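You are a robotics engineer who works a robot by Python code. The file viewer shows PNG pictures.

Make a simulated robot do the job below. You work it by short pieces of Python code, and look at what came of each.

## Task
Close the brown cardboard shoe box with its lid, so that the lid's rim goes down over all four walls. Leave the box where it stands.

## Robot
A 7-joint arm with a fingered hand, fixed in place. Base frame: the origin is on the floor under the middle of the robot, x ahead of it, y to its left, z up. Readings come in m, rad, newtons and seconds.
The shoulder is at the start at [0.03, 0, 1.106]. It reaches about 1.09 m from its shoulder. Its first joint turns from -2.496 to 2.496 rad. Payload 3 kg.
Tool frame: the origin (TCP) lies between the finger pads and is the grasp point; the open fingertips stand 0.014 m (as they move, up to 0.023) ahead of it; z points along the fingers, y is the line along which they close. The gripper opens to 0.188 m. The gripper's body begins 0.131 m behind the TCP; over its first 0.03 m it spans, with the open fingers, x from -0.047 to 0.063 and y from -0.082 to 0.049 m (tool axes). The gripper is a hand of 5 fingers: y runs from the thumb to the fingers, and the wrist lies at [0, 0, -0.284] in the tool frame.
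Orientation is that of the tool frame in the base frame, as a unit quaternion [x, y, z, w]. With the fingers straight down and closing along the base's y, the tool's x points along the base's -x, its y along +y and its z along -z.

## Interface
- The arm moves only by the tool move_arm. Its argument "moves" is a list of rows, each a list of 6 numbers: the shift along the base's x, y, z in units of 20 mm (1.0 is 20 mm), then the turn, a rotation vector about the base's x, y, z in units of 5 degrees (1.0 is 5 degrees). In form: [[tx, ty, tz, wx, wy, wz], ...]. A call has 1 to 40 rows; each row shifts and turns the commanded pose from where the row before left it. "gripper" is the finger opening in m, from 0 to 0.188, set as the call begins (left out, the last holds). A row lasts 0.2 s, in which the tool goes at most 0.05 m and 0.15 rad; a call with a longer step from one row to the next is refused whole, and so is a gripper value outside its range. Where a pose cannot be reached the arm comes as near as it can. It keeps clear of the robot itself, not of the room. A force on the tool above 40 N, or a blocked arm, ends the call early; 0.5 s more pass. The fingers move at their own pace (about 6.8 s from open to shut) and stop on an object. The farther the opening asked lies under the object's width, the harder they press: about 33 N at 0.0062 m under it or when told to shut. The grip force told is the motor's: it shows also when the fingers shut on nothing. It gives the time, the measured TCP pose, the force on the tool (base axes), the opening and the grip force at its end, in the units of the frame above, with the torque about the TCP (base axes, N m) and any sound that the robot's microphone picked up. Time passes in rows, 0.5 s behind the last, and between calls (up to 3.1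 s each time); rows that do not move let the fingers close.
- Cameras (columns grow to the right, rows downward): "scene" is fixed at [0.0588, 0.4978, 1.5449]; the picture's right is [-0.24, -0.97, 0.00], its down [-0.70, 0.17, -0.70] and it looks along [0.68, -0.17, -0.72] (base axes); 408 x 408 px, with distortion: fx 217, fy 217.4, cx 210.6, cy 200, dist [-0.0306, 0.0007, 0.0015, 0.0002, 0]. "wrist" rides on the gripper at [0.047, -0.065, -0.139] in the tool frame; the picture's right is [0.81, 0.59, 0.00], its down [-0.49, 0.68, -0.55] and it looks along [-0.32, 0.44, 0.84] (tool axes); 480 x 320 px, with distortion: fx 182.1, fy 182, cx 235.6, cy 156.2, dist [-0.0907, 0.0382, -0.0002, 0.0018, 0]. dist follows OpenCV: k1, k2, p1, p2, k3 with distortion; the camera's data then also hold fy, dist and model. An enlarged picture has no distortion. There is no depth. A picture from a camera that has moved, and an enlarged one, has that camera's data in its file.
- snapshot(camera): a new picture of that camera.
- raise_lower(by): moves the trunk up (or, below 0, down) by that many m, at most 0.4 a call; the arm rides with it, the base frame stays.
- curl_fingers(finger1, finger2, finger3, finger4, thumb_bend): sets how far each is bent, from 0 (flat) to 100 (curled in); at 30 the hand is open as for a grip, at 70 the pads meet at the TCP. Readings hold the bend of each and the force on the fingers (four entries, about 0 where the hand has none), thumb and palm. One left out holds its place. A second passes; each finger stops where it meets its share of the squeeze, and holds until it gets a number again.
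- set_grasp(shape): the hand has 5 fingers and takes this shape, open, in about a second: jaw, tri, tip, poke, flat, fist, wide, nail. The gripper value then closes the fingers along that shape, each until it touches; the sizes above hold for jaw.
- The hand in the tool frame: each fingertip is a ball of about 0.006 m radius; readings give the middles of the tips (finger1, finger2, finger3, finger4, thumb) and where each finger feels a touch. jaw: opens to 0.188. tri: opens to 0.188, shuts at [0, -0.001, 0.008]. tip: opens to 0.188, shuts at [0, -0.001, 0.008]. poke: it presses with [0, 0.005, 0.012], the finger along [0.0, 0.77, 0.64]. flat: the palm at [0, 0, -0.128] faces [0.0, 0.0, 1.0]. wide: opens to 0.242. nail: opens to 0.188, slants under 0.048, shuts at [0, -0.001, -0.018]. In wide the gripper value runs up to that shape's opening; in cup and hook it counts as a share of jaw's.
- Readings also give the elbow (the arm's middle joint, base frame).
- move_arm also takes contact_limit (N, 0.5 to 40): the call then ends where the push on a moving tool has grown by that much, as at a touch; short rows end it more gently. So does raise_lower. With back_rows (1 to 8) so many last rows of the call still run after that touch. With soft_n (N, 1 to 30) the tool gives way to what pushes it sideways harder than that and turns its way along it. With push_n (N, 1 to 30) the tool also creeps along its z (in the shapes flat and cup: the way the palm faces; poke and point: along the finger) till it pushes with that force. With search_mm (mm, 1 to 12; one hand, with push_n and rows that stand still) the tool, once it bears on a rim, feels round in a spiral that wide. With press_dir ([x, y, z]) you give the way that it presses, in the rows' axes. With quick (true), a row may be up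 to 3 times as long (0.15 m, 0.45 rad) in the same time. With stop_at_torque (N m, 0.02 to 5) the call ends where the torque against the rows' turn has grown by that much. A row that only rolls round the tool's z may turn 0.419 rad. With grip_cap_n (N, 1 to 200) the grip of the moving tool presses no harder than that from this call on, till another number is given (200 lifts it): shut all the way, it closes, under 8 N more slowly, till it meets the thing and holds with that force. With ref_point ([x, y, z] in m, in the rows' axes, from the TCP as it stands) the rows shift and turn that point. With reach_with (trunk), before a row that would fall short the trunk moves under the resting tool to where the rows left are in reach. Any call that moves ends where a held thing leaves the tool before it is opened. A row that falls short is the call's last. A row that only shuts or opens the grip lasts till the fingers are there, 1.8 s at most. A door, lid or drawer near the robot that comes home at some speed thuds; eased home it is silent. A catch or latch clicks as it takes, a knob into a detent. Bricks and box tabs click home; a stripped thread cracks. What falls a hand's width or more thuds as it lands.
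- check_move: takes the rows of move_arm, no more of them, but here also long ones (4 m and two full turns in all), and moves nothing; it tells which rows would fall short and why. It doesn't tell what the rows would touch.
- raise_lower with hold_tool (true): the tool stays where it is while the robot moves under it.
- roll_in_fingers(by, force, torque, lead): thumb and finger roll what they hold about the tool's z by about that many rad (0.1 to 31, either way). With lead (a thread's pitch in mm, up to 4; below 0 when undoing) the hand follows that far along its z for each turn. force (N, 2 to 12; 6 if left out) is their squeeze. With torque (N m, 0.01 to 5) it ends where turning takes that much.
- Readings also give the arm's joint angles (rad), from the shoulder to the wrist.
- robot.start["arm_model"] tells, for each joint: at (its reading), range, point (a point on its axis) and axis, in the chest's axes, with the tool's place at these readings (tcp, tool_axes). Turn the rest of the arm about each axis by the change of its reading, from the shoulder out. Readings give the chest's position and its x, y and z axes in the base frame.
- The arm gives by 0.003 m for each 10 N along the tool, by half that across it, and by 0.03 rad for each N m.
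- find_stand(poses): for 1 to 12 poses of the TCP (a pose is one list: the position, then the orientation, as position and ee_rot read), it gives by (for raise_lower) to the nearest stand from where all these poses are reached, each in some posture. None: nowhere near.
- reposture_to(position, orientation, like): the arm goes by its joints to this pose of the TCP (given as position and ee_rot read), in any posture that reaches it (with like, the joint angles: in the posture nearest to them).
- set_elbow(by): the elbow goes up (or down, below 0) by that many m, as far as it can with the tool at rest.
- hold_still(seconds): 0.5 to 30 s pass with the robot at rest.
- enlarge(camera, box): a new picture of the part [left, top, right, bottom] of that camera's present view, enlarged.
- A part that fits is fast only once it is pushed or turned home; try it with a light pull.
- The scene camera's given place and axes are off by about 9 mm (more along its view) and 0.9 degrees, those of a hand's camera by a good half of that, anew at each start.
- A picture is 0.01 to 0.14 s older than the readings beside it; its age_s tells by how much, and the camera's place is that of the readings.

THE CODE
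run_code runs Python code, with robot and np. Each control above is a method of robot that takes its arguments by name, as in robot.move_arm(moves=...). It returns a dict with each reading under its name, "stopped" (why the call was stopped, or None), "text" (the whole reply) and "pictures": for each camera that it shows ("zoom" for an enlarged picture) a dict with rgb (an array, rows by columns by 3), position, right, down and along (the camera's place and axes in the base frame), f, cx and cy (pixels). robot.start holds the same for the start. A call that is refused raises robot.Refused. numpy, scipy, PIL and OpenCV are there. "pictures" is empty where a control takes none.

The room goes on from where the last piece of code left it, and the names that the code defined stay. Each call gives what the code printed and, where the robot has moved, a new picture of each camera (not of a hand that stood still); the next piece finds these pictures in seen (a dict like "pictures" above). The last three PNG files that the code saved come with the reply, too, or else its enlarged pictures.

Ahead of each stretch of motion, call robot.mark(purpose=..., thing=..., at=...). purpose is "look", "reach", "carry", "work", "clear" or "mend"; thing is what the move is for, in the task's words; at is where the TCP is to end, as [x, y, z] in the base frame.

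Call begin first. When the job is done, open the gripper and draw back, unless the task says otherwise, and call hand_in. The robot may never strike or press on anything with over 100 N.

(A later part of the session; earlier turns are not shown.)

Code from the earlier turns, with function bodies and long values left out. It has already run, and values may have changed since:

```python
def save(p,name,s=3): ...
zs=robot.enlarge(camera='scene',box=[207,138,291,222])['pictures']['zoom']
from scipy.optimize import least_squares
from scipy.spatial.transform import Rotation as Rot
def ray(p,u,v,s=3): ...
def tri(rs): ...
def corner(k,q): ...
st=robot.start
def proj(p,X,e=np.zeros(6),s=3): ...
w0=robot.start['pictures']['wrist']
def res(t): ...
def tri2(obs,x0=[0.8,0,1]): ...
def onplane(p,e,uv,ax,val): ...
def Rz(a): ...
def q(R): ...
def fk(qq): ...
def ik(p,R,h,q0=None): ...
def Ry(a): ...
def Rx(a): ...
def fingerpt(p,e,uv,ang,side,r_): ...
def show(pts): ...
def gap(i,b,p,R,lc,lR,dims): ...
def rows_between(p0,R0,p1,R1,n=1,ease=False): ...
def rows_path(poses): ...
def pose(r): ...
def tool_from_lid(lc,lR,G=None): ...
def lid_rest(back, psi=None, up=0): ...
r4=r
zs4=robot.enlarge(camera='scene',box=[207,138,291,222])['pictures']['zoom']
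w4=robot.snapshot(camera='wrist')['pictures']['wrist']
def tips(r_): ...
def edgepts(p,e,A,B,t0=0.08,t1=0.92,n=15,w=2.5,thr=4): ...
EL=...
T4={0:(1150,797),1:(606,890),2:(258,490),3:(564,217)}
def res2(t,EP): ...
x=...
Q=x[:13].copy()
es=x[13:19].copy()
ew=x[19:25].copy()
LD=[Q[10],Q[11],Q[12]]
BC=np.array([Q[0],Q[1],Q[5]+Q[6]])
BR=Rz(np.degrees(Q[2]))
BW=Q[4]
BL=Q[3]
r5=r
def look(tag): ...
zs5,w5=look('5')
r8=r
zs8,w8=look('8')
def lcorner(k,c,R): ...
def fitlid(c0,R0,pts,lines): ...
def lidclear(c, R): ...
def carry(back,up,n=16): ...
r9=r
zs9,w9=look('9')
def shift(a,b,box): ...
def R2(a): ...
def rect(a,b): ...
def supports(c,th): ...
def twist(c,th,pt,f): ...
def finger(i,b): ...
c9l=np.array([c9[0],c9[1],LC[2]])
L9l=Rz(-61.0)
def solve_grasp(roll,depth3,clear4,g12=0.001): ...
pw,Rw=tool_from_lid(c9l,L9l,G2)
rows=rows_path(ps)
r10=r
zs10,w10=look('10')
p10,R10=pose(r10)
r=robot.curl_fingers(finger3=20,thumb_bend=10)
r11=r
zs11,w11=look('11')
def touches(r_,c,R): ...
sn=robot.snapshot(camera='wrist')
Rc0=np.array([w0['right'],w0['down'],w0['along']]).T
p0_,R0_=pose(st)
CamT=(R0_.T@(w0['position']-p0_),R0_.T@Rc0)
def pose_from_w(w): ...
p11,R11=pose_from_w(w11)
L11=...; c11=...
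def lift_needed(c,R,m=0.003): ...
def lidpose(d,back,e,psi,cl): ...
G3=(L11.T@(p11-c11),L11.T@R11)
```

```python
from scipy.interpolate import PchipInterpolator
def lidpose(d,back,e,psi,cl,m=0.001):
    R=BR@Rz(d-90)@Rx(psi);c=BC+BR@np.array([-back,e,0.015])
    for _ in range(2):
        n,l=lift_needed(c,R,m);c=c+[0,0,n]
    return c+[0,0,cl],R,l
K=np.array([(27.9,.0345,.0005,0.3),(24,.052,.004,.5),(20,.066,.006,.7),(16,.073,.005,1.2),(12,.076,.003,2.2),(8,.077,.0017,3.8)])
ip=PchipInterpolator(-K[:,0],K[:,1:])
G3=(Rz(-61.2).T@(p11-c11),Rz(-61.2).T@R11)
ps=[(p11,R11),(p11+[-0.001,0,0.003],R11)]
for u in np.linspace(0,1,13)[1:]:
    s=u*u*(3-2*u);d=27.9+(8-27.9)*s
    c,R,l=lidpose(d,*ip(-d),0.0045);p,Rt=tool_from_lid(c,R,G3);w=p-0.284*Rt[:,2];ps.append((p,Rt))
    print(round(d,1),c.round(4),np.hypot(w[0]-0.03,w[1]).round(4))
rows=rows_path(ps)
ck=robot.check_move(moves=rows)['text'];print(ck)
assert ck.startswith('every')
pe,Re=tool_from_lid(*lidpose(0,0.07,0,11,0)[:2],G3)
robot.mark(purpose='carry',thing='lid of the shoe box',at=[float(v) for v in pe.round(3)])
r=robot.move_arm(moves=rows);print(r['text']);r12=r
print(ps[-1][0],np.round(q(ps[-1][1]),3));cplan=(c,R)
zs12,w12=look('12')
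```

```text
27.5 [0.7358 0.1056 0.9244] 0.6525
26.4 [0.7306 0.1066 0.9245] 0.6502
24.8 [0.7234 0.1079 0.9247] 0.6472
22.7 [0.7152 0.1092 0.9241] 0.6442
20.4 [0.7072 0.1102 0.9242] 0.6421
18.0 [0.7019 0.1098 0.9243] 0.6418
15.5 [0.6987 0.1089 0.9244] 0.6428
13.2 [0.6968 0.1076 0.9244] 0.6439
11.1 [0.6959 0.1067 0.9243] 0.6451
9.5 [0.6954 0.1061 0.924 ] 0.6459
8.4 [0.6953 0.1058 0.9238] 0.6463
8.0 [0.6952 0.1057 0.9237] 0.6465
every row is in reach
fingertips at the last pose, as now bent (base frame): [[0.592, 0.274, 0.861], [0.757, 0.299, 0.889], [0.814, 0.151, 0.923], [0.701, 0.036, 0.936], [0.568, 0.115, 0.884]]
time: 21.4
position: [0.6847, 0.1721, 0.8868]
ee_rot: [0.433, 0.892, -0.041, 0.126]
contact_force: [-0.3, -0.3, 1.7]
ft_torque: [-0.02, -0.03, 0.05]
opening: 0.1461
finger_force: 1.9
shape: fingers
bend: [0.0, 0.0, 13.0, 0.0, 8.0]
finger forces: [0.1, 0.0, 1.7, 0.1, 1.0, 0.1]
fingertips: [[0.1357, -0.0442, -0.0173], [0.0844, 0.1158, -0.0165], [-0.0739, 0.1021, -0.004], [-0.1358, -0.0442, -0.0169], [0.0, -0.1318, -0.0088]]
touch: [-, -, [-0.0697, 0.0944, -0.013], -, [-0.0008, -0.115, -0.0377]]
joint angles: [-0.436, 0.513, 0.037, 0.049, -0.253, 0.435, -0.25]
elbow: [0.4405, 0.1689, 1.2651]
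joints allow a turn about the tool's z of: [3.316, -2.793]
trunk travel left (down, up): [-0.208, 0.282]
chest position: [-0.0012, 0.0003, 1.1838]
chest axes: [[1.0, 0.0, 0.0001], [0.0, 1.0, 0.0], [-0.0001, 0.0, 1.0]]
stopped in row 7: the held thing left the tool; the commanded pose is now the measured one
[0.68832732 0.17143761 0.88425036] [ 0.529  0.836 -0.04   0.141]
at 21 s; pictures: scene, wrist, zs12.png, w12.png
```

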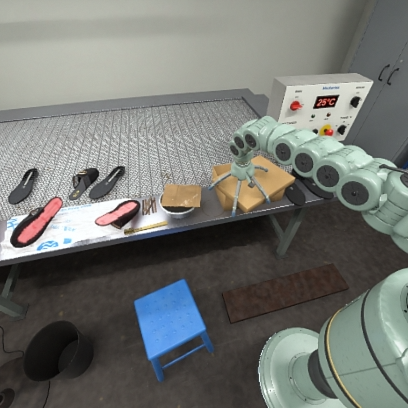

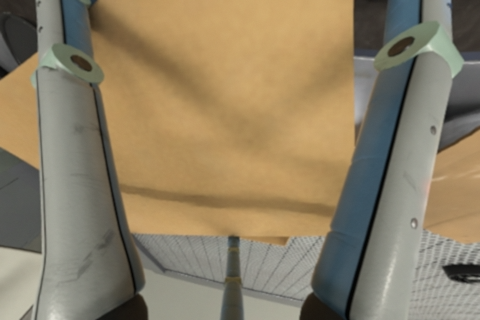

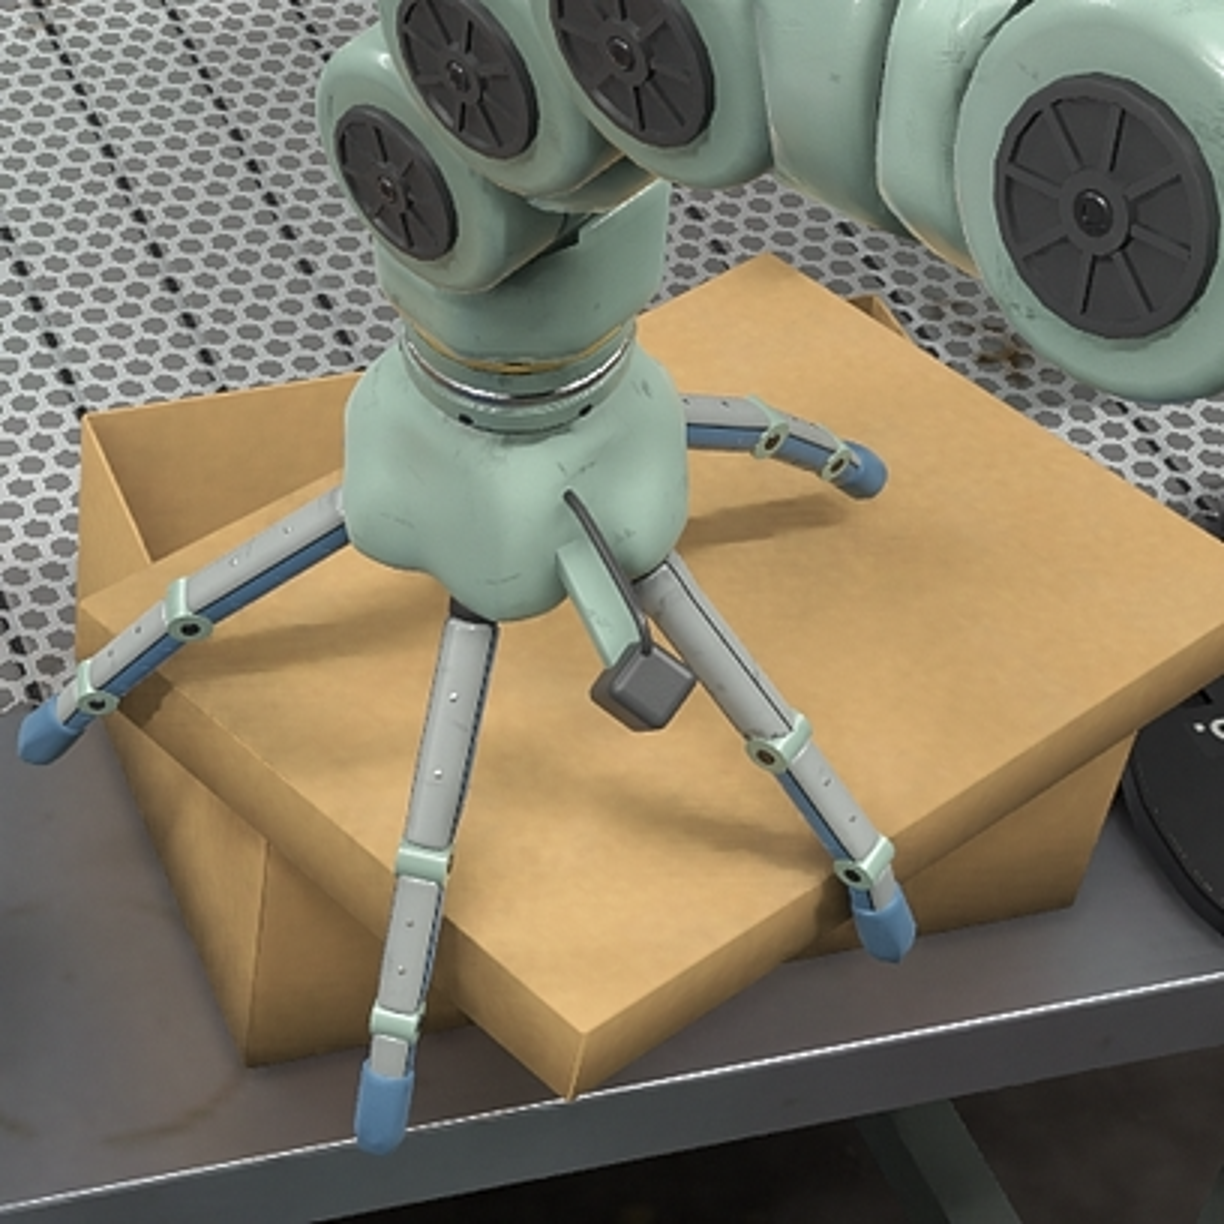

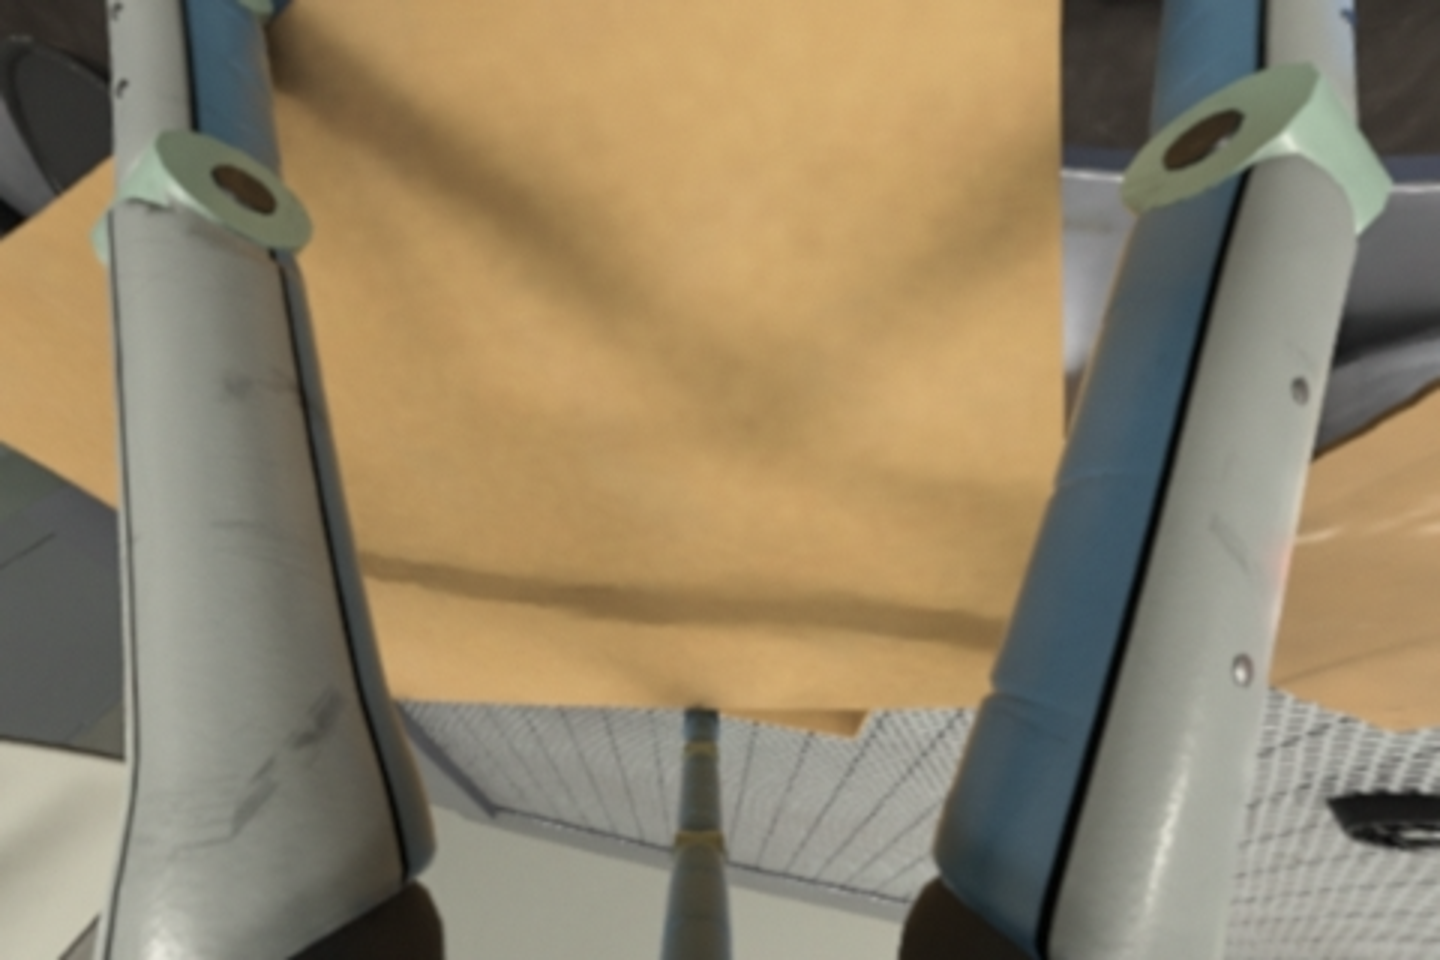

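```python
p12,R12=pose_from_w(w12);print(p12.round(4))
c12,L12=fitlid(np.array([0.71,0.1,0.919]),Rz(-68),[(zs12,es,'LtNL',(80,601)),(zs12,es,'LtNR',(584,1032)),(zs12,es,'LbNR',(572,1100)),(zs12,es,'LtFL',(768,253))],
 [(zs12,es,'LtNR','LtFR',(1223,622)),(zs12,es,'LtFL','LtFR',(1223,551)),(w12,ew,'LtNR','LtFR',(0,241)),(w12,ew,'LtFL','LtFR',(0,440)),(w12,ew,'LtFL','LtFR',(115,510)),(w12,ew,'LtFL','LtNL',(402,700)),(w12,ew,'LtFL','LtNL',(970,710)),(w12,ew,'LtNL','LtNR',(1060,0)),(w12,ew,'LtNL','LtNR',(1064,400))])
touches(r12,c12,L12)
print(((c12-BC)@BR).round(4))
print(shift(zs,zs12,(55,315,115,370)),shift(zs,zs12,(15,125,50,160)))
print(supports(((c12-BC)@BR)[:2],Rot.from_matrix(L12).as_euler('ZYX')[0]-Q[2]))
for k in ('BtNL','BtNR','BtFL','BtFR'):print(k,((corner(k,Q)-c12)@L12).round(4))
```

```text
[0.6836 0.1714 0.8831]
lid [0.708  0.106  0.9181] zyx [-66.19   0.56   0.17] res [-1.2  1.2  1.   0.2 -1.   1.1 -0.1  3.  -2.2  1.6  1.1  1.6  0.7 -0.1
 -3.   0.   0.6]
touch 2 [-0.0318  0.1118  0.0021]
touch 4 [-0.0492 -0.1094  0.001 ]
tips [[-0.1895, -0.0712, -0.0532], [-0.182, 0.0957, -0.0352], [-0.0275, 0.1211, -0.0052], [0.0641, -0.007, 0.0194], [-0.0384, -0.123, -0.0276]]
[-0.0642  0.0017  0.0279]
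[-0.53  0.22] [-0.01  0.18]
(array([[ 0.04261025, -0.14924196],
       [ 0.05633089,  0.1458097 ]]), array([0.5007492 , 0.49680635]), np.float64(0.04937588959530886))
BtNL [-0.1503  0.0207 -0.0294]
BtNR [ 0.1233 -0.0949 -0.0264]
BtFL [-0.0696  0.2118 -0.0292]
BtFR [ 0.204   0.0961 -0.0262]
at 21 s; pictures: none, as the robot has not moved
```

```python
from scipy.optimize import nnls
from scipy.linalg import cholesky, solve_triangular
def segseg(a,b,c,d):
    u=b-a;v=d-c;w=a-c;A=u@u;B=u@v;C=v@v;D=u@w;E=v@w;den=A*C-B*B
    s=np.clip((B*E-C*D)/den,0,1) if den>1e-14 else 0.5
    t=(B*s+E)/C
    if t<0:t=0;s=np.clip(-D/A,0,1)
    elif t>1:t=1;s=np.clip((B-D)/A,0,1)
    return a+s*u,c+t*v
hl,hw=LD[0]/2-.001,LD[1]/2-.001
Bt=np.c_[rect(BW/2-.001,BL/2-.001),-0.001*np.ones(5)]@BR.T+BC
Lb=np.c_[rect(hl,hw),-(LD[2]-.001)*np.ones(5)]
faces=[([-hl,-hw,-.001],[hl,hw,-.001]),([hl,-hw,-LD[2]+.001],[hl,hw,-.001]),([-hl,-hw,-LD[2]+.001],[-hl,hw,-.001]),([-hl,hw,-LD[2]+.001],[hl,hw,-.001]),([-hl,-hw,-LD[2]+.001],[hl,-hw,-.001])]
bw,bl=BW/2-.001,BL/2-.001
bfaces=[([bw,-bl,-.1],[bw,bl,-.001]),([-bw,-bl,-.1],[-bw,bl,-.001]),([-bw,bl,-.1],[bw,bl,-.001]),([-bw,-bl,-.1],[bw,-bl,-.001])]
def contacts(c,R,F0,F1,muc,mup):
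    o=[];Lw=Lb@R.T+c
    def add(pl,pb):
        d=pl-pb;n=np.linalg.norm(d)
        if 1e-9<n<0.006:o.append((pl,d/n,n-0.002,np.zeros(3),muc,-1))
    for i in range(4):
        for j in range(4):
            add(*segseg(Lw[i],Lw[i+1],Bt[j],Bt[j+1]));add(*segseg(Lw[i],Lw[i+1],Bt[j],Bt[j]-[0,0,.1]))
    for j in range(4):
        l=(Bt[j]-c)@R
        for lo,hi in faces:add(c+R@np.clip(l,lo,hi),Bt[j])
        l=(Lw[j]-BC)@BR
        for lo,hi in bfaces:add(Lw[j],BC+BR@np.clip(l,lo,hi))
    for k,(f0,f1) in enumerate(zip(F0,F1)):
        l=(f0-c)@R;cl=np.clip(l,[-LD[0]/2,-LD[1]/2,-LD[2]],[LD[0]/2,LD[1]/2,0]);d=np.linalg.norm(l-cl,axis=1);i=d.argmin()
        if 1e-9<d[i]<0.011:o.append((c+R@cl[i],R@(cl[i]-l[i])/d[i],d[i]-0.006,f1[i]-f0[i],mup,k))
    return o
Mi=np.diag(1/np.array([1,1,1,0.006,0.01,0.016]))*0.0008
def step(c,R,F0,F1,muc,mup):
    C=contacts(c,R,F0,F1,muc,mup);tau=np.r_[0,0,-1,np.cross(R@[0,0,-.005],[0,0,-1])];J=[];ph=[];eps=[];own=[]
    for p,n,g,vf,mu,k in C:
        t1=np.cross(n,[0.3,0.5,0.81]);t1/=np.linalg.norm(t1);t2=np.cross(n,t1)
        for a in np.arange(8)*np.pi/4:
            d=n+mu*(np.cos(a)*t1+np.sin(a)*t2);J.append(np.r_[d,np.cross(p-c,d)]);ph.append(g-d@vf);eps.append(2e-5 if k<0 else 3e-4);own.append(k)
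    Ff=np.zeros((5,3))
    if J:
        J=np.array(J);A=J@Mi@J.T+np.diag(eps);b=J@Mi@tau+ph;U=cholesky(A)
        lam,_=nnls(U,-solve_triangular(U.T,b,lower=True),maxiter=5000);v=Mi@(tau+J.T@lam)
        for k in range(5):
            m=np.array(own)==k;Ff[k]=lam[m]@J[m,:3]
    else:v=Mi@tau
    return c+v[:3],Rot.from_rotvec(v[3:]).as_matrix()@R,Ff
def state(c,R):
    e=Rot.from_matrix(BR.T@R@Rz(90)).as_euler('ZYX',degrees=True);l=(c-BC)@BR
    return 'back %.4f e %.4f z %.4f  d %.1f tilt %.1f leftup %.1f'%(-l[0],l[1],l[2],e[0],-e[1],e[2])
c,R=c12+[0,0.001,0.0015],Rz(-66.2)
for k in range(150):c,R,_=step(c,R,[],[],0.5,0.6)
print(state(c,R));cr,Rr=c,R
for k in ('BtNL','BtNR'):print(k,((corner(k,Q)-c)@R).round(4))
def simtip(path,c,R,muc=0.5,mup=0.6,ds=0.0004,every=25):
    n=0
    for a,b in zip(path[:-1],path[1:]):
        m=int(np.linalg.norm(b-a)/ds)+1
        for i in range(m):
            f0=a+(b-a)*i/m;f1=a+(b-a)*(i+1)/m
            c,R,F=step(c,R,[f0[None]],[f1[None]],muc,mup);n+=1
            if n%every==0:print('  ',state(c,R),'tip',((f1-c)@R).round(3),'F',F[0].round(2))
    for i in range(60):c,R,F=step(c,R,[b[None]],[b[None]],muc,mup)
    print('  end',state(c,R),F[0].round(2))
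for xl in (-0.04,-0.08):
    a=cr+Rr@[xl,-LD[1]/2-.007,-0.018];b=BC+BR@[-LD[1]/2-.006+0.001,-xl,-0.015];print(xl,a.round(3),b.round(3))
    simtip([a,b],cr,Rr)
```

```text
back 0.0704 e 0.0028 z 0.0142  d 23.9 tilt 15.5 leftup -7.6
BtNL [-0.1483  0.0239 -0.0017]
BtNR [ 0.1251 -0.0922 -0.0057]
-0.04 [0.59  0.096 0.851] [0.657 0.143 0.875]
   back 0.0634 e 0.0046 z 0.0164  d 22.2 tilt 15.8 leftup -7.1 tip [-0.04  -0.116 -0.017] F [1.31 0.43 0.43]
   back 0.0556 e 0.0077 z 0.0190  d 20.7 tilt 15.8 leftup -6.7 tip [-0.039 -0.116 -0.018] F [3.3  0.84 0.63]
   back 0.0480 e 0.0095 z 0.0213  d 17.5 tilt 14.9 leftup -5.9 tip [-0.036 -0.116 -0.02 ] F [3.68 0.81 0.74]
   back 0.0399 e 0.0101 z 0.0229  d 14.2 tilt 13.9 leftup -5.2 tip [-0.034 -0.116 -0.021] F [2.18 0.47 0.38]
   back 0.0314 e 0.0095 z 0.0237  d 11.1 tilt 12.6 leftup -4.3 tip [-0.034 -0.116 -0.022] F [1.14 0.4  0.17]
   back 0.0227 e 0.0083 z 0.0235  d 8.1 tilt 10.9 leftup -3.6 tip [-0.035 -0.116 -0.022] F [1.04 0.37 0.12]
   back 0.0140 e 0.0073 z 0.0224  d 5.2 tilt 8.6 leftup -3.3 tip [-0.036 -0.116 -0.023] F [0.9  0.34 0.1 ]
   back 0.0064 e 0.0062 z 0.0217  d 2.5 tilt 7.6 leftup -2.9 tip [-0.037 -0.116 -0.022] F [0.7  0.22 0.38]
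  end back -0.0011 e 0.0028 z 0.0020  d 0.1 tilt -0.0 leftup -0.0 [ 0.03  0.   -0.  ]
-0.08 [0.574 0.133 0.846] [0.656 0.183 0.875]
   back 0.0645 e 0.0042 z 0.0160  d 22.1 tilt 15.8 leftup -7.0 tip [-0.079 -0.116 -0.018] F [1.55 0.25 0.48]
   back 0.0579 e 0.0068 z 0.0184  d 20.2 tilt 15.8 leftup -6.6 tip [-0.077 -0.116 -0.018] F [1.62 0.24 0.44]
   back 0.0513 e 0.0087 z 0.0206  d 18.0 tilt 15.6 leftup -6.1 tip [-0.075 -0.116 -0.018] F [1.64 0.27 0.38]
   back 0.0445 e 0.0097 z 0.0224  d 15.5 tilt 15.1 leftup -5.5 tip [-0.073 -0.116 -0.019] F [1.56 0.3  0.3 ]
   back 0.0374 e 0.0098 z 0.0237  d 13.0 tilt 14.3 leftup -4.8 tip [-0.073 -0.116 -0.02 ] F [0.89 0.24 0.13]
   back 0.0302 e 0.0092 z 0.0242  d 10.4 tilt 13.1 leftup -4.2 tip [-0.073 -0.116 -0.02 ] F [0.87 0.28 0.09]
   back 0.0228 e 0.0087 z 0.0241  d 7.9 tilt 11.3 leftup -3.7 tip [-0.073 -0.116 -0.021] F [0.81 0.27 0.04]
   back 0.0152 e 0.0081 z 0.0231  d 5.5 tilt 8.9 leftup -3.5 tip [-0.074 -0.116 -0.022] F [0.73 0.29 0.03]
   back 0.0083 e 0.0073 z 0.0225  d 3.2 tilt 7.6 leftup -3.4 tip [-0.075 -0.116 -0.021] F [0.52 0.23 0.26]
   back 0.0016 e 0.0051 z 0.0193  d 0.9 tilt 6.3 leftup -2.4 tip [-0.077 -0.116 -0.019] F [0.43 0.14 0.25]
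  end back -0.0009 e 0.0031 z 0.0020  d -0.1 tilt -0.0 leftup -0.0 [ 0.01  0.   -0.  ]
at 21 s; pictures: none, as the robot has not moved
```

```python
robot.mark(purpose='mend',thing='lid of the shoe box',at=[float(v) for v in p12.round(3)])
r=robot.curl_fingers(finger3=16,thumb_bend=18);print(r['text']);r13=r
zs13,w13=look('13')
touches(r13,c12,L12);p13,R13=pose_from_w(w13);print(p13.round(4))
```

```text
time: 22.4
position: [0.6847, 0.1724, 0.8871]
ee_rot: [0.433, 0.892, -0.04, 0.126]
contact_force: [-1.0, 0.4, 0.8]
mean force: [-0.26, -0.41, 0.82]
ft_torque: [0.0, -0.1, -0.05]
opening: 0.1454
finger_force: 3.3
shape: fingers
bend: [0.0, 0.0, 12.0, 0.0, 15.0]
finger forces: [0.0, 0.0, 3.4, 0.0, 3.9, 0.0]
fingertips: [[0.1357, -0.0442, -0.0173], [0.0844, 0.1158, -0.0165], [-0.0746, 0.1018, -0.005], [-0.1358, -0.0442, -0.0169], [0.0002, -0.1291, -0.0066]]
touch: [-, -, [-0.0708, 0.0947, -0.0135], -, [-0.0015, -0.1146, -0.0344]]
joint angles: [-0.436, 0.511, 0.037, 0.049, -0.253, 0.435, -0.248]
elbow: [0.4405, 0.1689, 1.2651]
trunk travel left (down, up): [-0.208, 0.282]
chest position: [-0.0012, 0.0003, 1.1838]
chest axes: [[1.0, 0.0, 0.0001], [0.0, 1.0, 0.0], [-0.0001, 0.0, 1.0]]
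touch 2 [-0.0312  0.1123  0.0033]
touch 4 [-0.048  -0.1084 -0.0019]
tips [[-0.1898, -0.0711, -0.0528], [-0.1823, 0.0958, -0.0347], [-0.0273, 0.1209, -0.0036], [0.0639, -0.0069, 0.0195], [-0.039, -0.1201, -0.0296]]
[0.6837 0.1717 0.8833]
at 22 s; pictures: scene, wrist, zs13.png, w13.png
```

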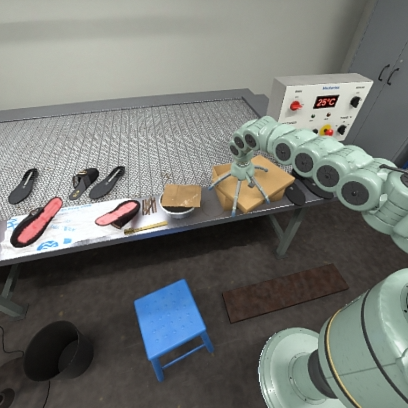

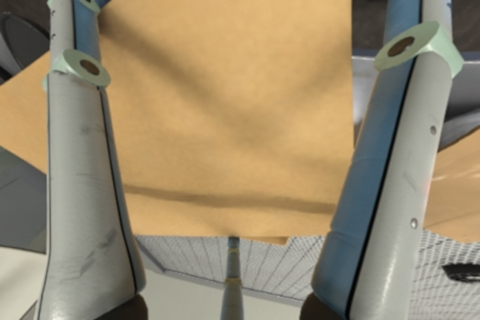

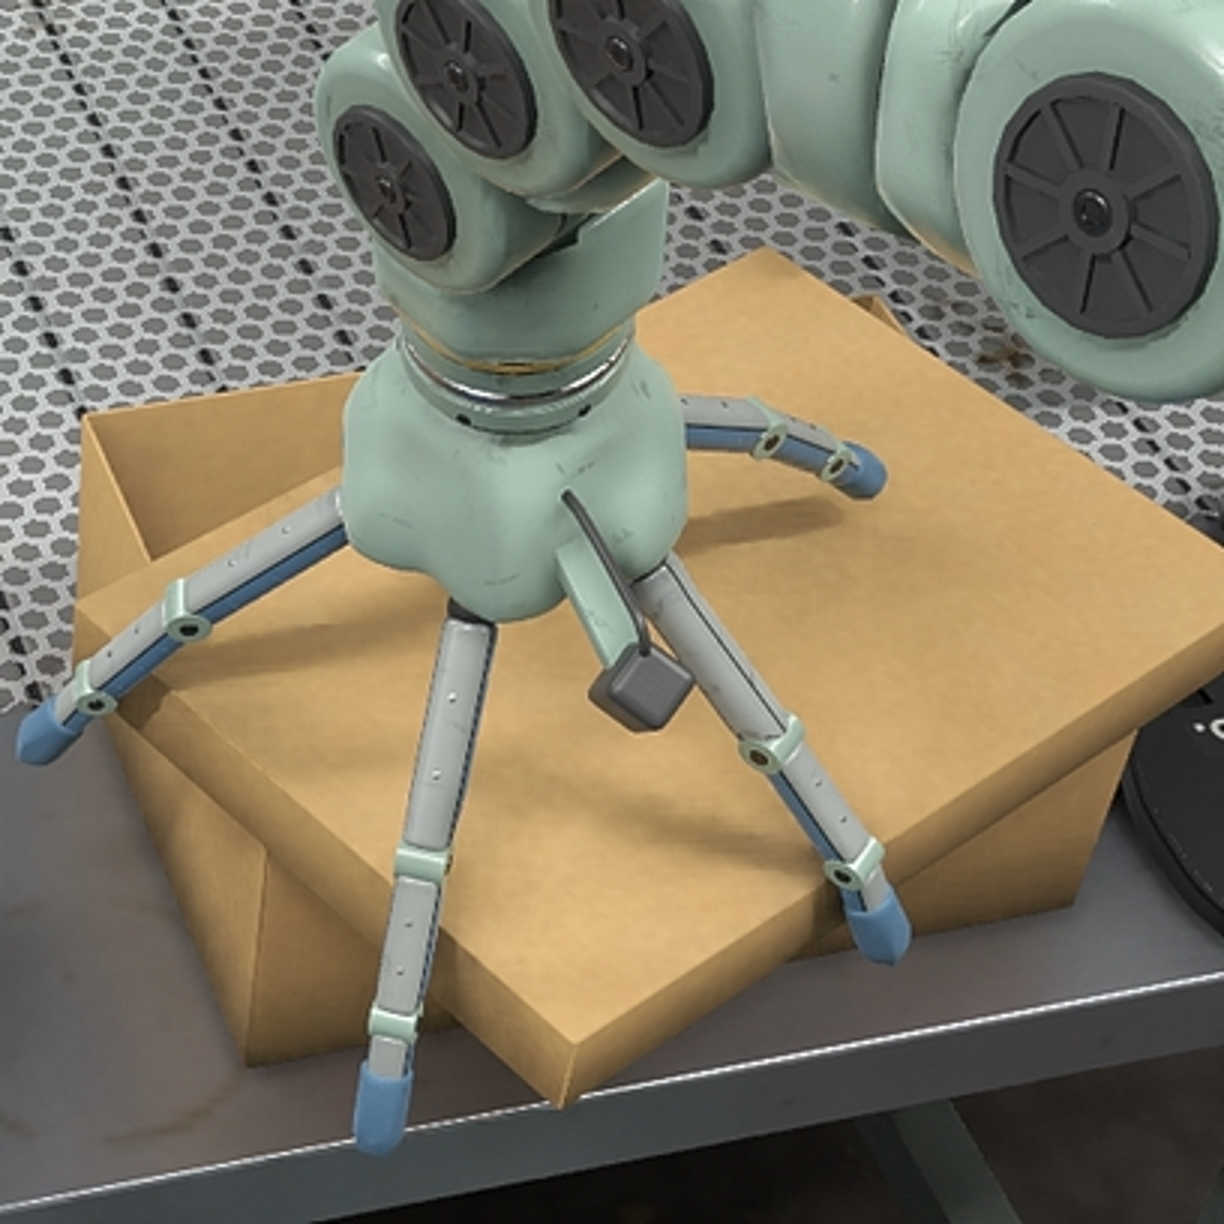

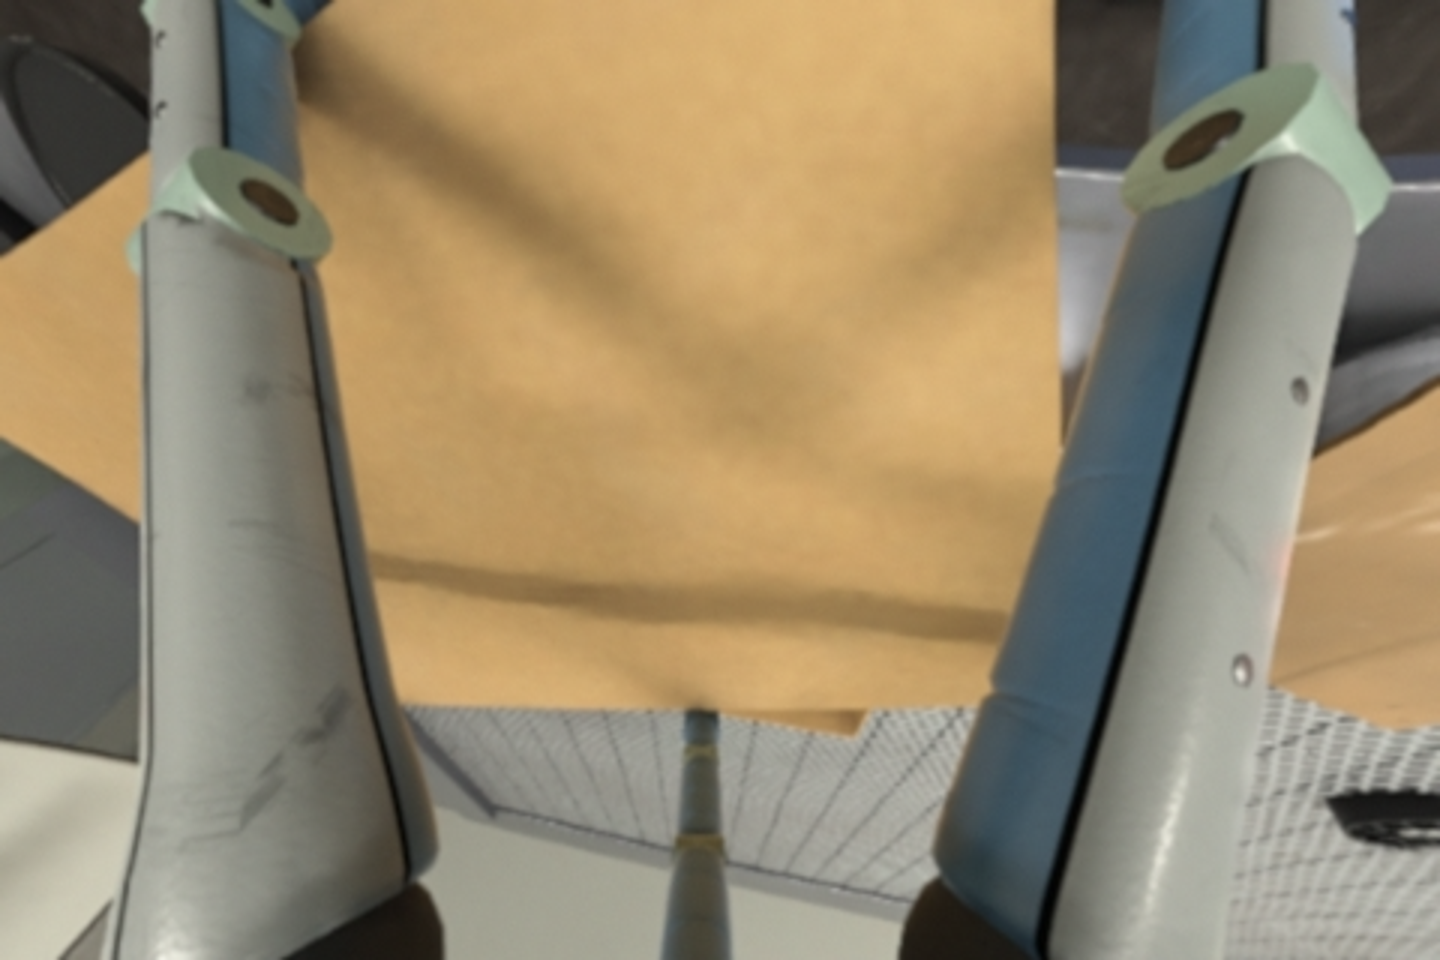

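```python
def tipproj(p,R,r_,z): return [proj(z,p+R@np.array(r_['fingertips'][i]),es).round().tolist() for i in (0,1,3)]
print(tipproj(*pose(r13),r13,zs13),tipproj(p13,R13,r13,zs13),'seen (382,1128),(35,745),(866,473)')
for r_,w_ in ((r4,w4),(r5,w5),(r8,w8),(r9,w9),(r10,w10),(r12,w12)):
    print((pose_from_w(w_)[0]-pose(r_)[0]).round(4),(pose_from_w(r_['pictures']['wrist'])[0]-pose(r_)[0]).round(4) if r_['pictures'] else '')
c13,L13=fitlid(c12,L12,[(zs13,es,'LtNL',(76,599)),(zs13,es,'LtNR',(574,1043)),(zs13,es,'LbNR',(563,1109)),(zs13,es,'LtFL',(765,247))],
 [(zs13,es,'LtNR','LtFR',(1223,622)),(zs13,es,'LtFL','LtFR',(1223,550)),(w13,ew,'LtNR','LtFR',(0,259)),(w13,ew,'LtNR','LtFR',(334,0)),(w13,ew,'LtFL','LtFR',(0,436)),(w13,ew,'LtFL','LtFR',(136,523)),(w13,ew,'LtFL','LtNL',(412,705)),(w13,ew,'LtFL','LtNL',(970,709)),(w13,ew,'LtNL','LtNR',(1054,0)),(w13,ew,'LtNL','LtNR',(1060,400))])
print(state(c13,L13))
for k in ('BtNL','BtNR'):print(k,((corner(k,Q)-c13)@L13).round(4))
print(lift_needed(c13,L13,0))
```

```text
[[374.0, 1130.0], [33.0, 747.0], [857.0, 480.0]] [[377.0, 1140.0], [36.0, 759.0], [857.0, 491.0]] seen (382,1128),(35,745),(866,473)
[-0.0017 -0.0007 -0.0004] 
[-0.0027 -0.0003 -0.0004] 
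[-0.0021  0.0003 -0.0007] 
[-0.0013 -0.0007 -0.001 ] 
[-0.0022  0.0003 -0.0027] 
[-0.0011 -0.0007 -0.0037] 
lid [0.709 0.107 0.917] zyx [-66.32  -0.16   1.2 ] res [-1.3  2.4  1.4 -0.4 -1.2  0.4  0.8  2.2 -1.9 -0.5  0.9  0.1  1.9  0.7
 -0.4 -2.8  0.4  0.2]
back 0.0632 e 0.0028 z 0.0268  d 22.8 tilt 1.2 leftup -0.2
BtNL [-0.1501  0.0186 -0.0268]
BtNR [ 0.1237 -0.0965 -0.0251]
(np.float64(0.0024216588069412666), array([ 0.15326864, -0.026145  , -0.02666354]))
at 22 s; pictures: none, as the robot has not moved
```

```python
def fixw(w,r_):
    p,R=pose(r_);o=dict(w);Rc=R@CamT[1];o['position']=p+R@CamT[0];o['right'],o['down'],o['along']=Rc.T;return o
for r_,w_ in ((r4,w4),(r5,w5),(r8,w8),(r9,w9),(r10,w10),(r12,w12),(r13,w13)):
    print(np.degrees(Rot.from_matrix(pose_from_w(w_)[1]@pose(r_)[1].T).as_rotvec()).round(2),(w_['position']-fixw(w_,r_)['position']).round(4))
w4f=fixw(w4,r4);w5f=fixw(w5,r5)
EL2=[((w4f if p is w4 else p),k,a,b,t0,t1) for p,k,a,b,t0,t1 in EL]+[(w5f,'w','LtNL','LtNR',.55,.85),(w5f,'w','LtNL','LtFL',.5,.9),(w5f,'w','LtNR','LtFR',.35,.5)]
TO=[(zs4,r4,T4),(zs5,r5,{0:(1098,871),1:(567,956),2:(238,561),3:(546,293)}),(zs8,r8,{0:(1117,804),1:(581,886),2:(278,515),3:(559,222)}),(zs9,r9,{0:(399,1037),1:(84,645),3:(928,386),4:(861,845)}),(zs13,r13,{0:(381,1130),1:(35,745),3:(868,475),4:(889,944)})]
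def res3(t,EP):
    q_=t[:13];E={'s':t[13:19],'w':t[19:25]}
    r=list(res(t))
    for z,r_,T in TO:
        tp=tips(r_)
        for i in T: r+=list((proj(z,tp[i],E['s'])-T[i])/3)
    for (p,k,a,b,_,_),pts in zip(EL2,EP):
        A=corner(a,q_);B=corner(b,q_)
        for tt,u,nn in pts: r.append((proj(p,A+(B-A)*tt,E[k],1)-u)@nn/1.0)
    return np.array(r)
x3=x.copy()
for it in range(3):
    EP=[edgepts(p,{'s':x3[13:19],'w':x3[19:25]}[k],corner(a,x3[:13]),corner(b,x3[:13]),t0,t1,n=max(4,int(14*(t1-t0))),w=5 if (p is w4f or p is w5f) else 2) for p,k,a,b,t0,t1 in EL2]
    s3=least_squares(res3,x3,args=(EP,),loss='soft_l1');x3=s3.x
print(x3.round(4),s3.cost)
print(s3.fun[46:116].round(1))
for (p,k,a,b,_,_),pts in zip(EL2,EP):
    A=corner(a,x3[:13]);B=corner(b,x3[:13]);e_={'s':x3[13:19],'w':x3[19:25]}[k]
    d=[(proj(p,A+(B-A)*tt,e_,1)-u)@nn for tt,u,nn in pts]
    if d and k=='w':print(k,a,b,len(d),np.round(np.mean(d),2),np.round(np.std(d),2))
```

```text
[-0.17 -0.09 -0.02] [-0.0019 -0.0003 -0.0002]
[-0.04  0.01  0.13] [-0.0025 -0.0003 -0.0003]
[-0.31 -0.08  0.15] [-0.0021  0.0009 -0.0003]
[-0.1   0.16  0.01] [-0.001  -0.0005 -0.0007]
[-0.11  0.15  0.06] [-0.0019  0.0004 -0.0025]
[-0.09  0.17  0.03] [-0.0007 -0.0005 -0.0035]
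[-0.15  0.2   0.01] [-0.0006 -0.0004 -0.0035]
[ 7.729e-01  1.059e-01  1.340e-02  2.975e-01  2.078e-01  7.795e-01
  1.106e-01  7.736e-01  1.056e-01  1.150e-02  3.110e-01  2.200e-01
  2.910e-02  4.800e-03  4.900e-03 -1.670e-02  9.400e-03 -2.050e-02
  5.900e-03  4.300e-03  2.000e-04 -8.000e-04 -6.300e-03  1.900e-03
 -8.200e-03] 97.01403128756195
[ 0.7 -0.8  2.8 -0.4  1.6  0.9  1.6 -0.1  0.8 -0.2 -0.3  0.4 -0.1 -0.7
 -0.5  0.2 -0.7  0.2  0.8  0.8 -2.8  1.  -2.3  0.7  1.4  0.1 -0.3 -1.3
  0.4 -1.6 -2.6 -0.2  0.7 -0.5  0.9  1.   0.4  0.9 -2.  -0.8  0.7 -0.7
  2.   0.8  0.7  0.9 -1.  -1.8  3.4 -2.6  3.4 -1.1  1.1  0.2 -2.2  1.
 -0.9  0.9 -3.7  2.2 -3.5  0.3 -0.8 -0.1  0.7  1.1 -2.9  1.9 -2.4 -0.8]
w LtFL LtFR 8 0.96 0.66
w LtFR LtNR 11 0.36 0.09
w LbNL LbNR 11 -0.19 0.11
w LtNL LtNR 11 -0.37 0.05
w BbNR BbFR 1 1.23 0.0
w BbNR BbNL 3 0.42 0.08
w BtFL BtNL 11 0.4 0.44
w BtFR BtFL 4 0.16 0.27
w LtFL LtNL 3 -0.75 0.37
w LtNL LtFL 4 0.55 0.04
w LtNL LtNR 10 0.21 0.17
w LtNL LtFL 11 0.95 1.57
w LtNR LtFR 3 0.94 0.1
w LtFL LtFR 3 0.87 1.15
w LtNL LtNR 3 1.07 1.1
w LtNL LtFL 4 0.53 0.61
w LtNR LtFR 4 -0.34 0.22
at 22 s; pictures: none, as the robot has not moved
```

```python
Q=x3[:13].copy();es=x3[13:19].copy();ew=x3[19:25].copy()
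LD=[Q[10],Q[11],Q[12]];BC=np.array([Q[0],Q[1],Q[5]+Q[6]]);BR=Rz(np.degrees(Q[2]));BW=Q[4];BL=Q[3]
w13f=fixw(w13,r13)
c13,L13=fitlid(c12,L12,[(zs13,es,'LtNL',(76,599)),(zs13,es,'LtNR',(574,1043)),(zs13,es,'LbNR',(563,1109)),(zs13,es,'LtFL',(765,247))],
 [(zs13,es,'LtNR','LtFR',(1223,622)),(zs13,es,'LtFL','LtFR',(1223,550)),(w13f,ew,'LtNR','LtFR',(0,259)),(w13f,ew,'LtFL','LtFR',(136,523)),(w13f,ew,'LtFL','LtNL',(412,705)),(w13f,ew,'LtFL','LtNL',(970,709)),(w13f,ew,'LtNL','LtNR',(1060,400))])
print(state(c13,L13),lift_needed(c13,L13,0))
for k in ('BtNL','BtNR'):print(k,((corner(k,Q)-c13)@L13).round(4))
p13,R13=pose(r13)
def restpose(d,back,e,psi):
    def mk(t): return BC+BR@np.array([-back,e,t[0]]),BR@Rz(d)@Ry(-psi)@Rx(t[1]*100)@Rz(-90)
    def cross(c,R,a,b,y):
        A=(lcorner(a,c,R)-BC)@BR;B=(lcorner(b,c,R)-BC)@BR;s=(y-A[1])/(B[1]-A[1]+1e-12);return s,(A+s*(B-A))
    def f(t):
        c,R=mk(t);_,l=cross(c,R,'LbNL','LbFL',BL/2-.001)
        s,r_=cross(c,R,'LbFR','LbFL',-BL/2-0.002)
        if not 0<s<1:_,r_=cross(c,R,'LbNL','LbFL',-BL/2+.001)
        return [l[2],r_[2]]
    return mk(least_squares(f,[0.025,0]).x)
c_,R_=restpose(22.9,0.0635,0.002,1.2);print(state(c_,R_))
def hand_for(c,R,cref,Rref,pref,Rhref):
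    # rigid with the lid, except for the lid's pitch about the pinch line
    A=np.array([-0.049,-0.11,0]);B=np.array([-0.031,0.11,0]);ax=(B-A)/np.linalg.norm(B-A)
    ang=np.arcsin(R[2,0])-np.arcsin(Rref[2,0]);H=Rot.from_rotvec(ax*ang).as_matrix()
    pl=Rref.T@(pref-cref);Rl=Rref.T@Rhref
    return c+R@(A+H@(pl-A)),R@H@Rl
for kp in [(22.9,.0635,.002,1.2),(20,.067,.003,1.5),(16,.070,.003,2.2),(12,.072,.0025,3.3),(8,.072,.002,5),(4,.071,.001,7.3),(0,.069,0,10)]:
    c,R=restpose(*kp);p,Rt=hand_for(c,R,c_,R_,p13,R13);w=p-0.284*Rt[:,2]
    print(state(c,R),'radial',np.hypot(w[0]-0.03,w[1]).round(4),[((corner(k,Q)-c)@R).round(3).tolist() for k in ('BtNL','BtNR')],round(gap(3,0,p,Rt,c,R,LD),4))
```

```text
lid [0.7089 0.1083 0.9191] zyx [-66.29  -0.22   1.59] res [-2.2  0.3  1.7 -0.4 -1.   0.1  0.7 -1.  -1.   1.3  0.1 -1.1  0.7  0.1
 -0. ]
back 0.0639 e 0.0033 z 0.0290  d 22.9 tilt 1.6 leftup -0.2 (np.float64(0.00032735066212932784), array([ 0.15354205, -0.02776433, -0.02881983]))
BtNL [-0.1497  0.0191 -0.0289]
BtNR [ 0.1243 -0.0968 -0.0268]
back 0.0635 e 0.0020 z 0.0280  d 22.9 tilt 1.2 leftup -0.6
back 0.0635 e 0.0020 z 0.0280  d 22.9 tilt 1.2 leftup -0.6 radial 0.641 [[-0.151, 0.019, -0.027], [0.123, -0.096, -0.027]] 0.0123
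back 0.0670 e 0.0030 z 0.0277  d 20.0 tilt 1.5 leftup -0.7 radial 0.6437 [[-0.15, 0.014, -0.026], [0.13, -0.087, -0.027]] 0.012
back 0.0700 e 0.0030 z 0.0270  d 16.0 tilt 2.2 leftup -1.0 radial 0.6476 [[-0.15, 0.007, -0.025], [0.136, -0.075, -0.026]] 0.0115
back 0.0720 e 0.0025 z 0.0257  d 12.0 tilt 3.3 leftup -1.3 radial 0.6506 [[-0.15, -0.002, -0.022], [0.141, -0.064, -0.025]] 0.0109
back 0.0720 e 0.0020 z 0.0233  d 8.0 tilt 5.0 leftup -1.7 radial 0.6533 [[-0.15, -0.013, -0.018], [0.144, -0.054, -0.023]] 0.0103
back 0.0710 e 0.0010 z 0.0182  d 4.0 tilt 7.3 leftup -1.4 radial 0.6549 [[-0.15, -0.025, -0.012], [0.147, -0.045, -0.016]] 0.0109
back 0.0690 e 0.0000 z 0.0096  d -0.0 tilt 10.0 leftup -0.0 radial 0.6565 [[-0.149, -0.036, -0.003], [0.149, -0.036, -0.003]] 0.0134
at 22 s; pictures: none, as the robot has not moved
```

```python
c_,R_=restpose(22.9,0.0639,0.0033,1.6)
K=np.array([(22.9,.0639,.0033,1.6),(20,.068,.0035,1.8),(16,.072,.0035,2.4),(12,.075,.003,3.4),(8,.076,.0022,5.0),(4,.075,.001,7.4),(0,.073,0,10.2)])
ip=PchipInterpolator(-K[:,0],K[:,1:])
ps=[(p13,R13)]
for u in np.linspace(0,1,11)[1:]:
    s=u*u*(3-2*u);d=22.9+(7-22.9)*s
    c,R=restpose(d,*ip(-d));ps.append(hand_for(c,R,c_,R_,p13,R13))
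rows=rows_path(ps)
ck=robot.check_move(moves=rows)['text'];print(ck)
assert ck.startswith('every')
pe=hand_for(*restpose(*K[-1]),c_,R_,p13,R13)[0]
robot.mark(purpose='carry',thing='lid of the shoe box',at=[float(v) for v in pe.round(3)])
r=robot.move_arm(moves=rows);print(r['text']);r14=r
print(ps[-1][0],np.round(q(ps[-1][1]),3));cplan=(c,R)
def look(tag):
    a=robot.enlarge(camera='scene',box=[206,138,306,238])['pictures']['zoom'];save(a,'zs%s.png'%tag)
    b=robot.snapshot(camera='wrist')['pictures']['wrist'];save(b,'w%s.png'%tag)
    return a,b
zs14,w14=look('14')
print({k:proj(zs14,lcorner(k,c,R),es).round().tolist() for k in ('LtNL','LtNR','LtFR','LtFL','LbNR')})
```

```text
every row is in reach
fingertips at the last pose, as now bent (base frame): [[0.603, 0.283, 0.855], [0.768, 0.298, 0.886], [0.812, 0.148, 0.917], [0.697, 0.039, 0.931], [0.574, 0.126, 0.875]]
time: 24.8
position: [0.6943, 0.1744, 0.8806]
ee_rot: [0.553, 0.819, -0.037, 0.148]
contact_force: [0.5, -0.8, 1.2]
ft_torque: [-0.01, -0.09, 0.13]
opening: 0.1454
finger_force: 3.7
shape: fingers
bend: [0.0, 0.0, 12.0, 0.0, 15.0]
finger forces: [0.1, 0.0, 3.5, 0.0, 3.1, 0.1]
fingertips: [[0.1357, -0.0442, -0.0173], [0.0844, 0.1158, -0.0165], [-0.0746, 0.1029, -0.0048], [-0.1358, -0.0442, -0.0169], [0.0002, -0.1279, -0.0073]]
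touch: [-, -, [-0.0711, 0.0967, -0.0129], -, [-0.0007, -0.114, -0.0328]]
joint angles: [-0.506, 0.564, 0.068, -0.028, -0.271, 0.485, 0.005]
elbow: [0.4394, 0.1822, 1.231]
joints allow a turn about the tool's z of: [2.967, -2.967]
trunk travel left (down, up): [-0.208, 0.282]
chest position: [-0.0013, 0.0003, 1.1838]
chest axes: [[1.0, 0.0, 0.0002], [0.0, 1.0, 0.0], [-0.0002, 0.0, 1.0]]
[0.6933642  0.17533107 0.88161628] [ 0.554  0.819 -0.034  0.145]
{'LtNL': [96.0, 440.0], 'LtNR': [352.0, 885.0], 'LtFR': [1127.0, 631.0], 'LtFL': [800.0, 247.0], 'LbNR': [342.0, 935.0]}
at 25 s; pictures: scene, wrist, zs14.png, w14.png
```

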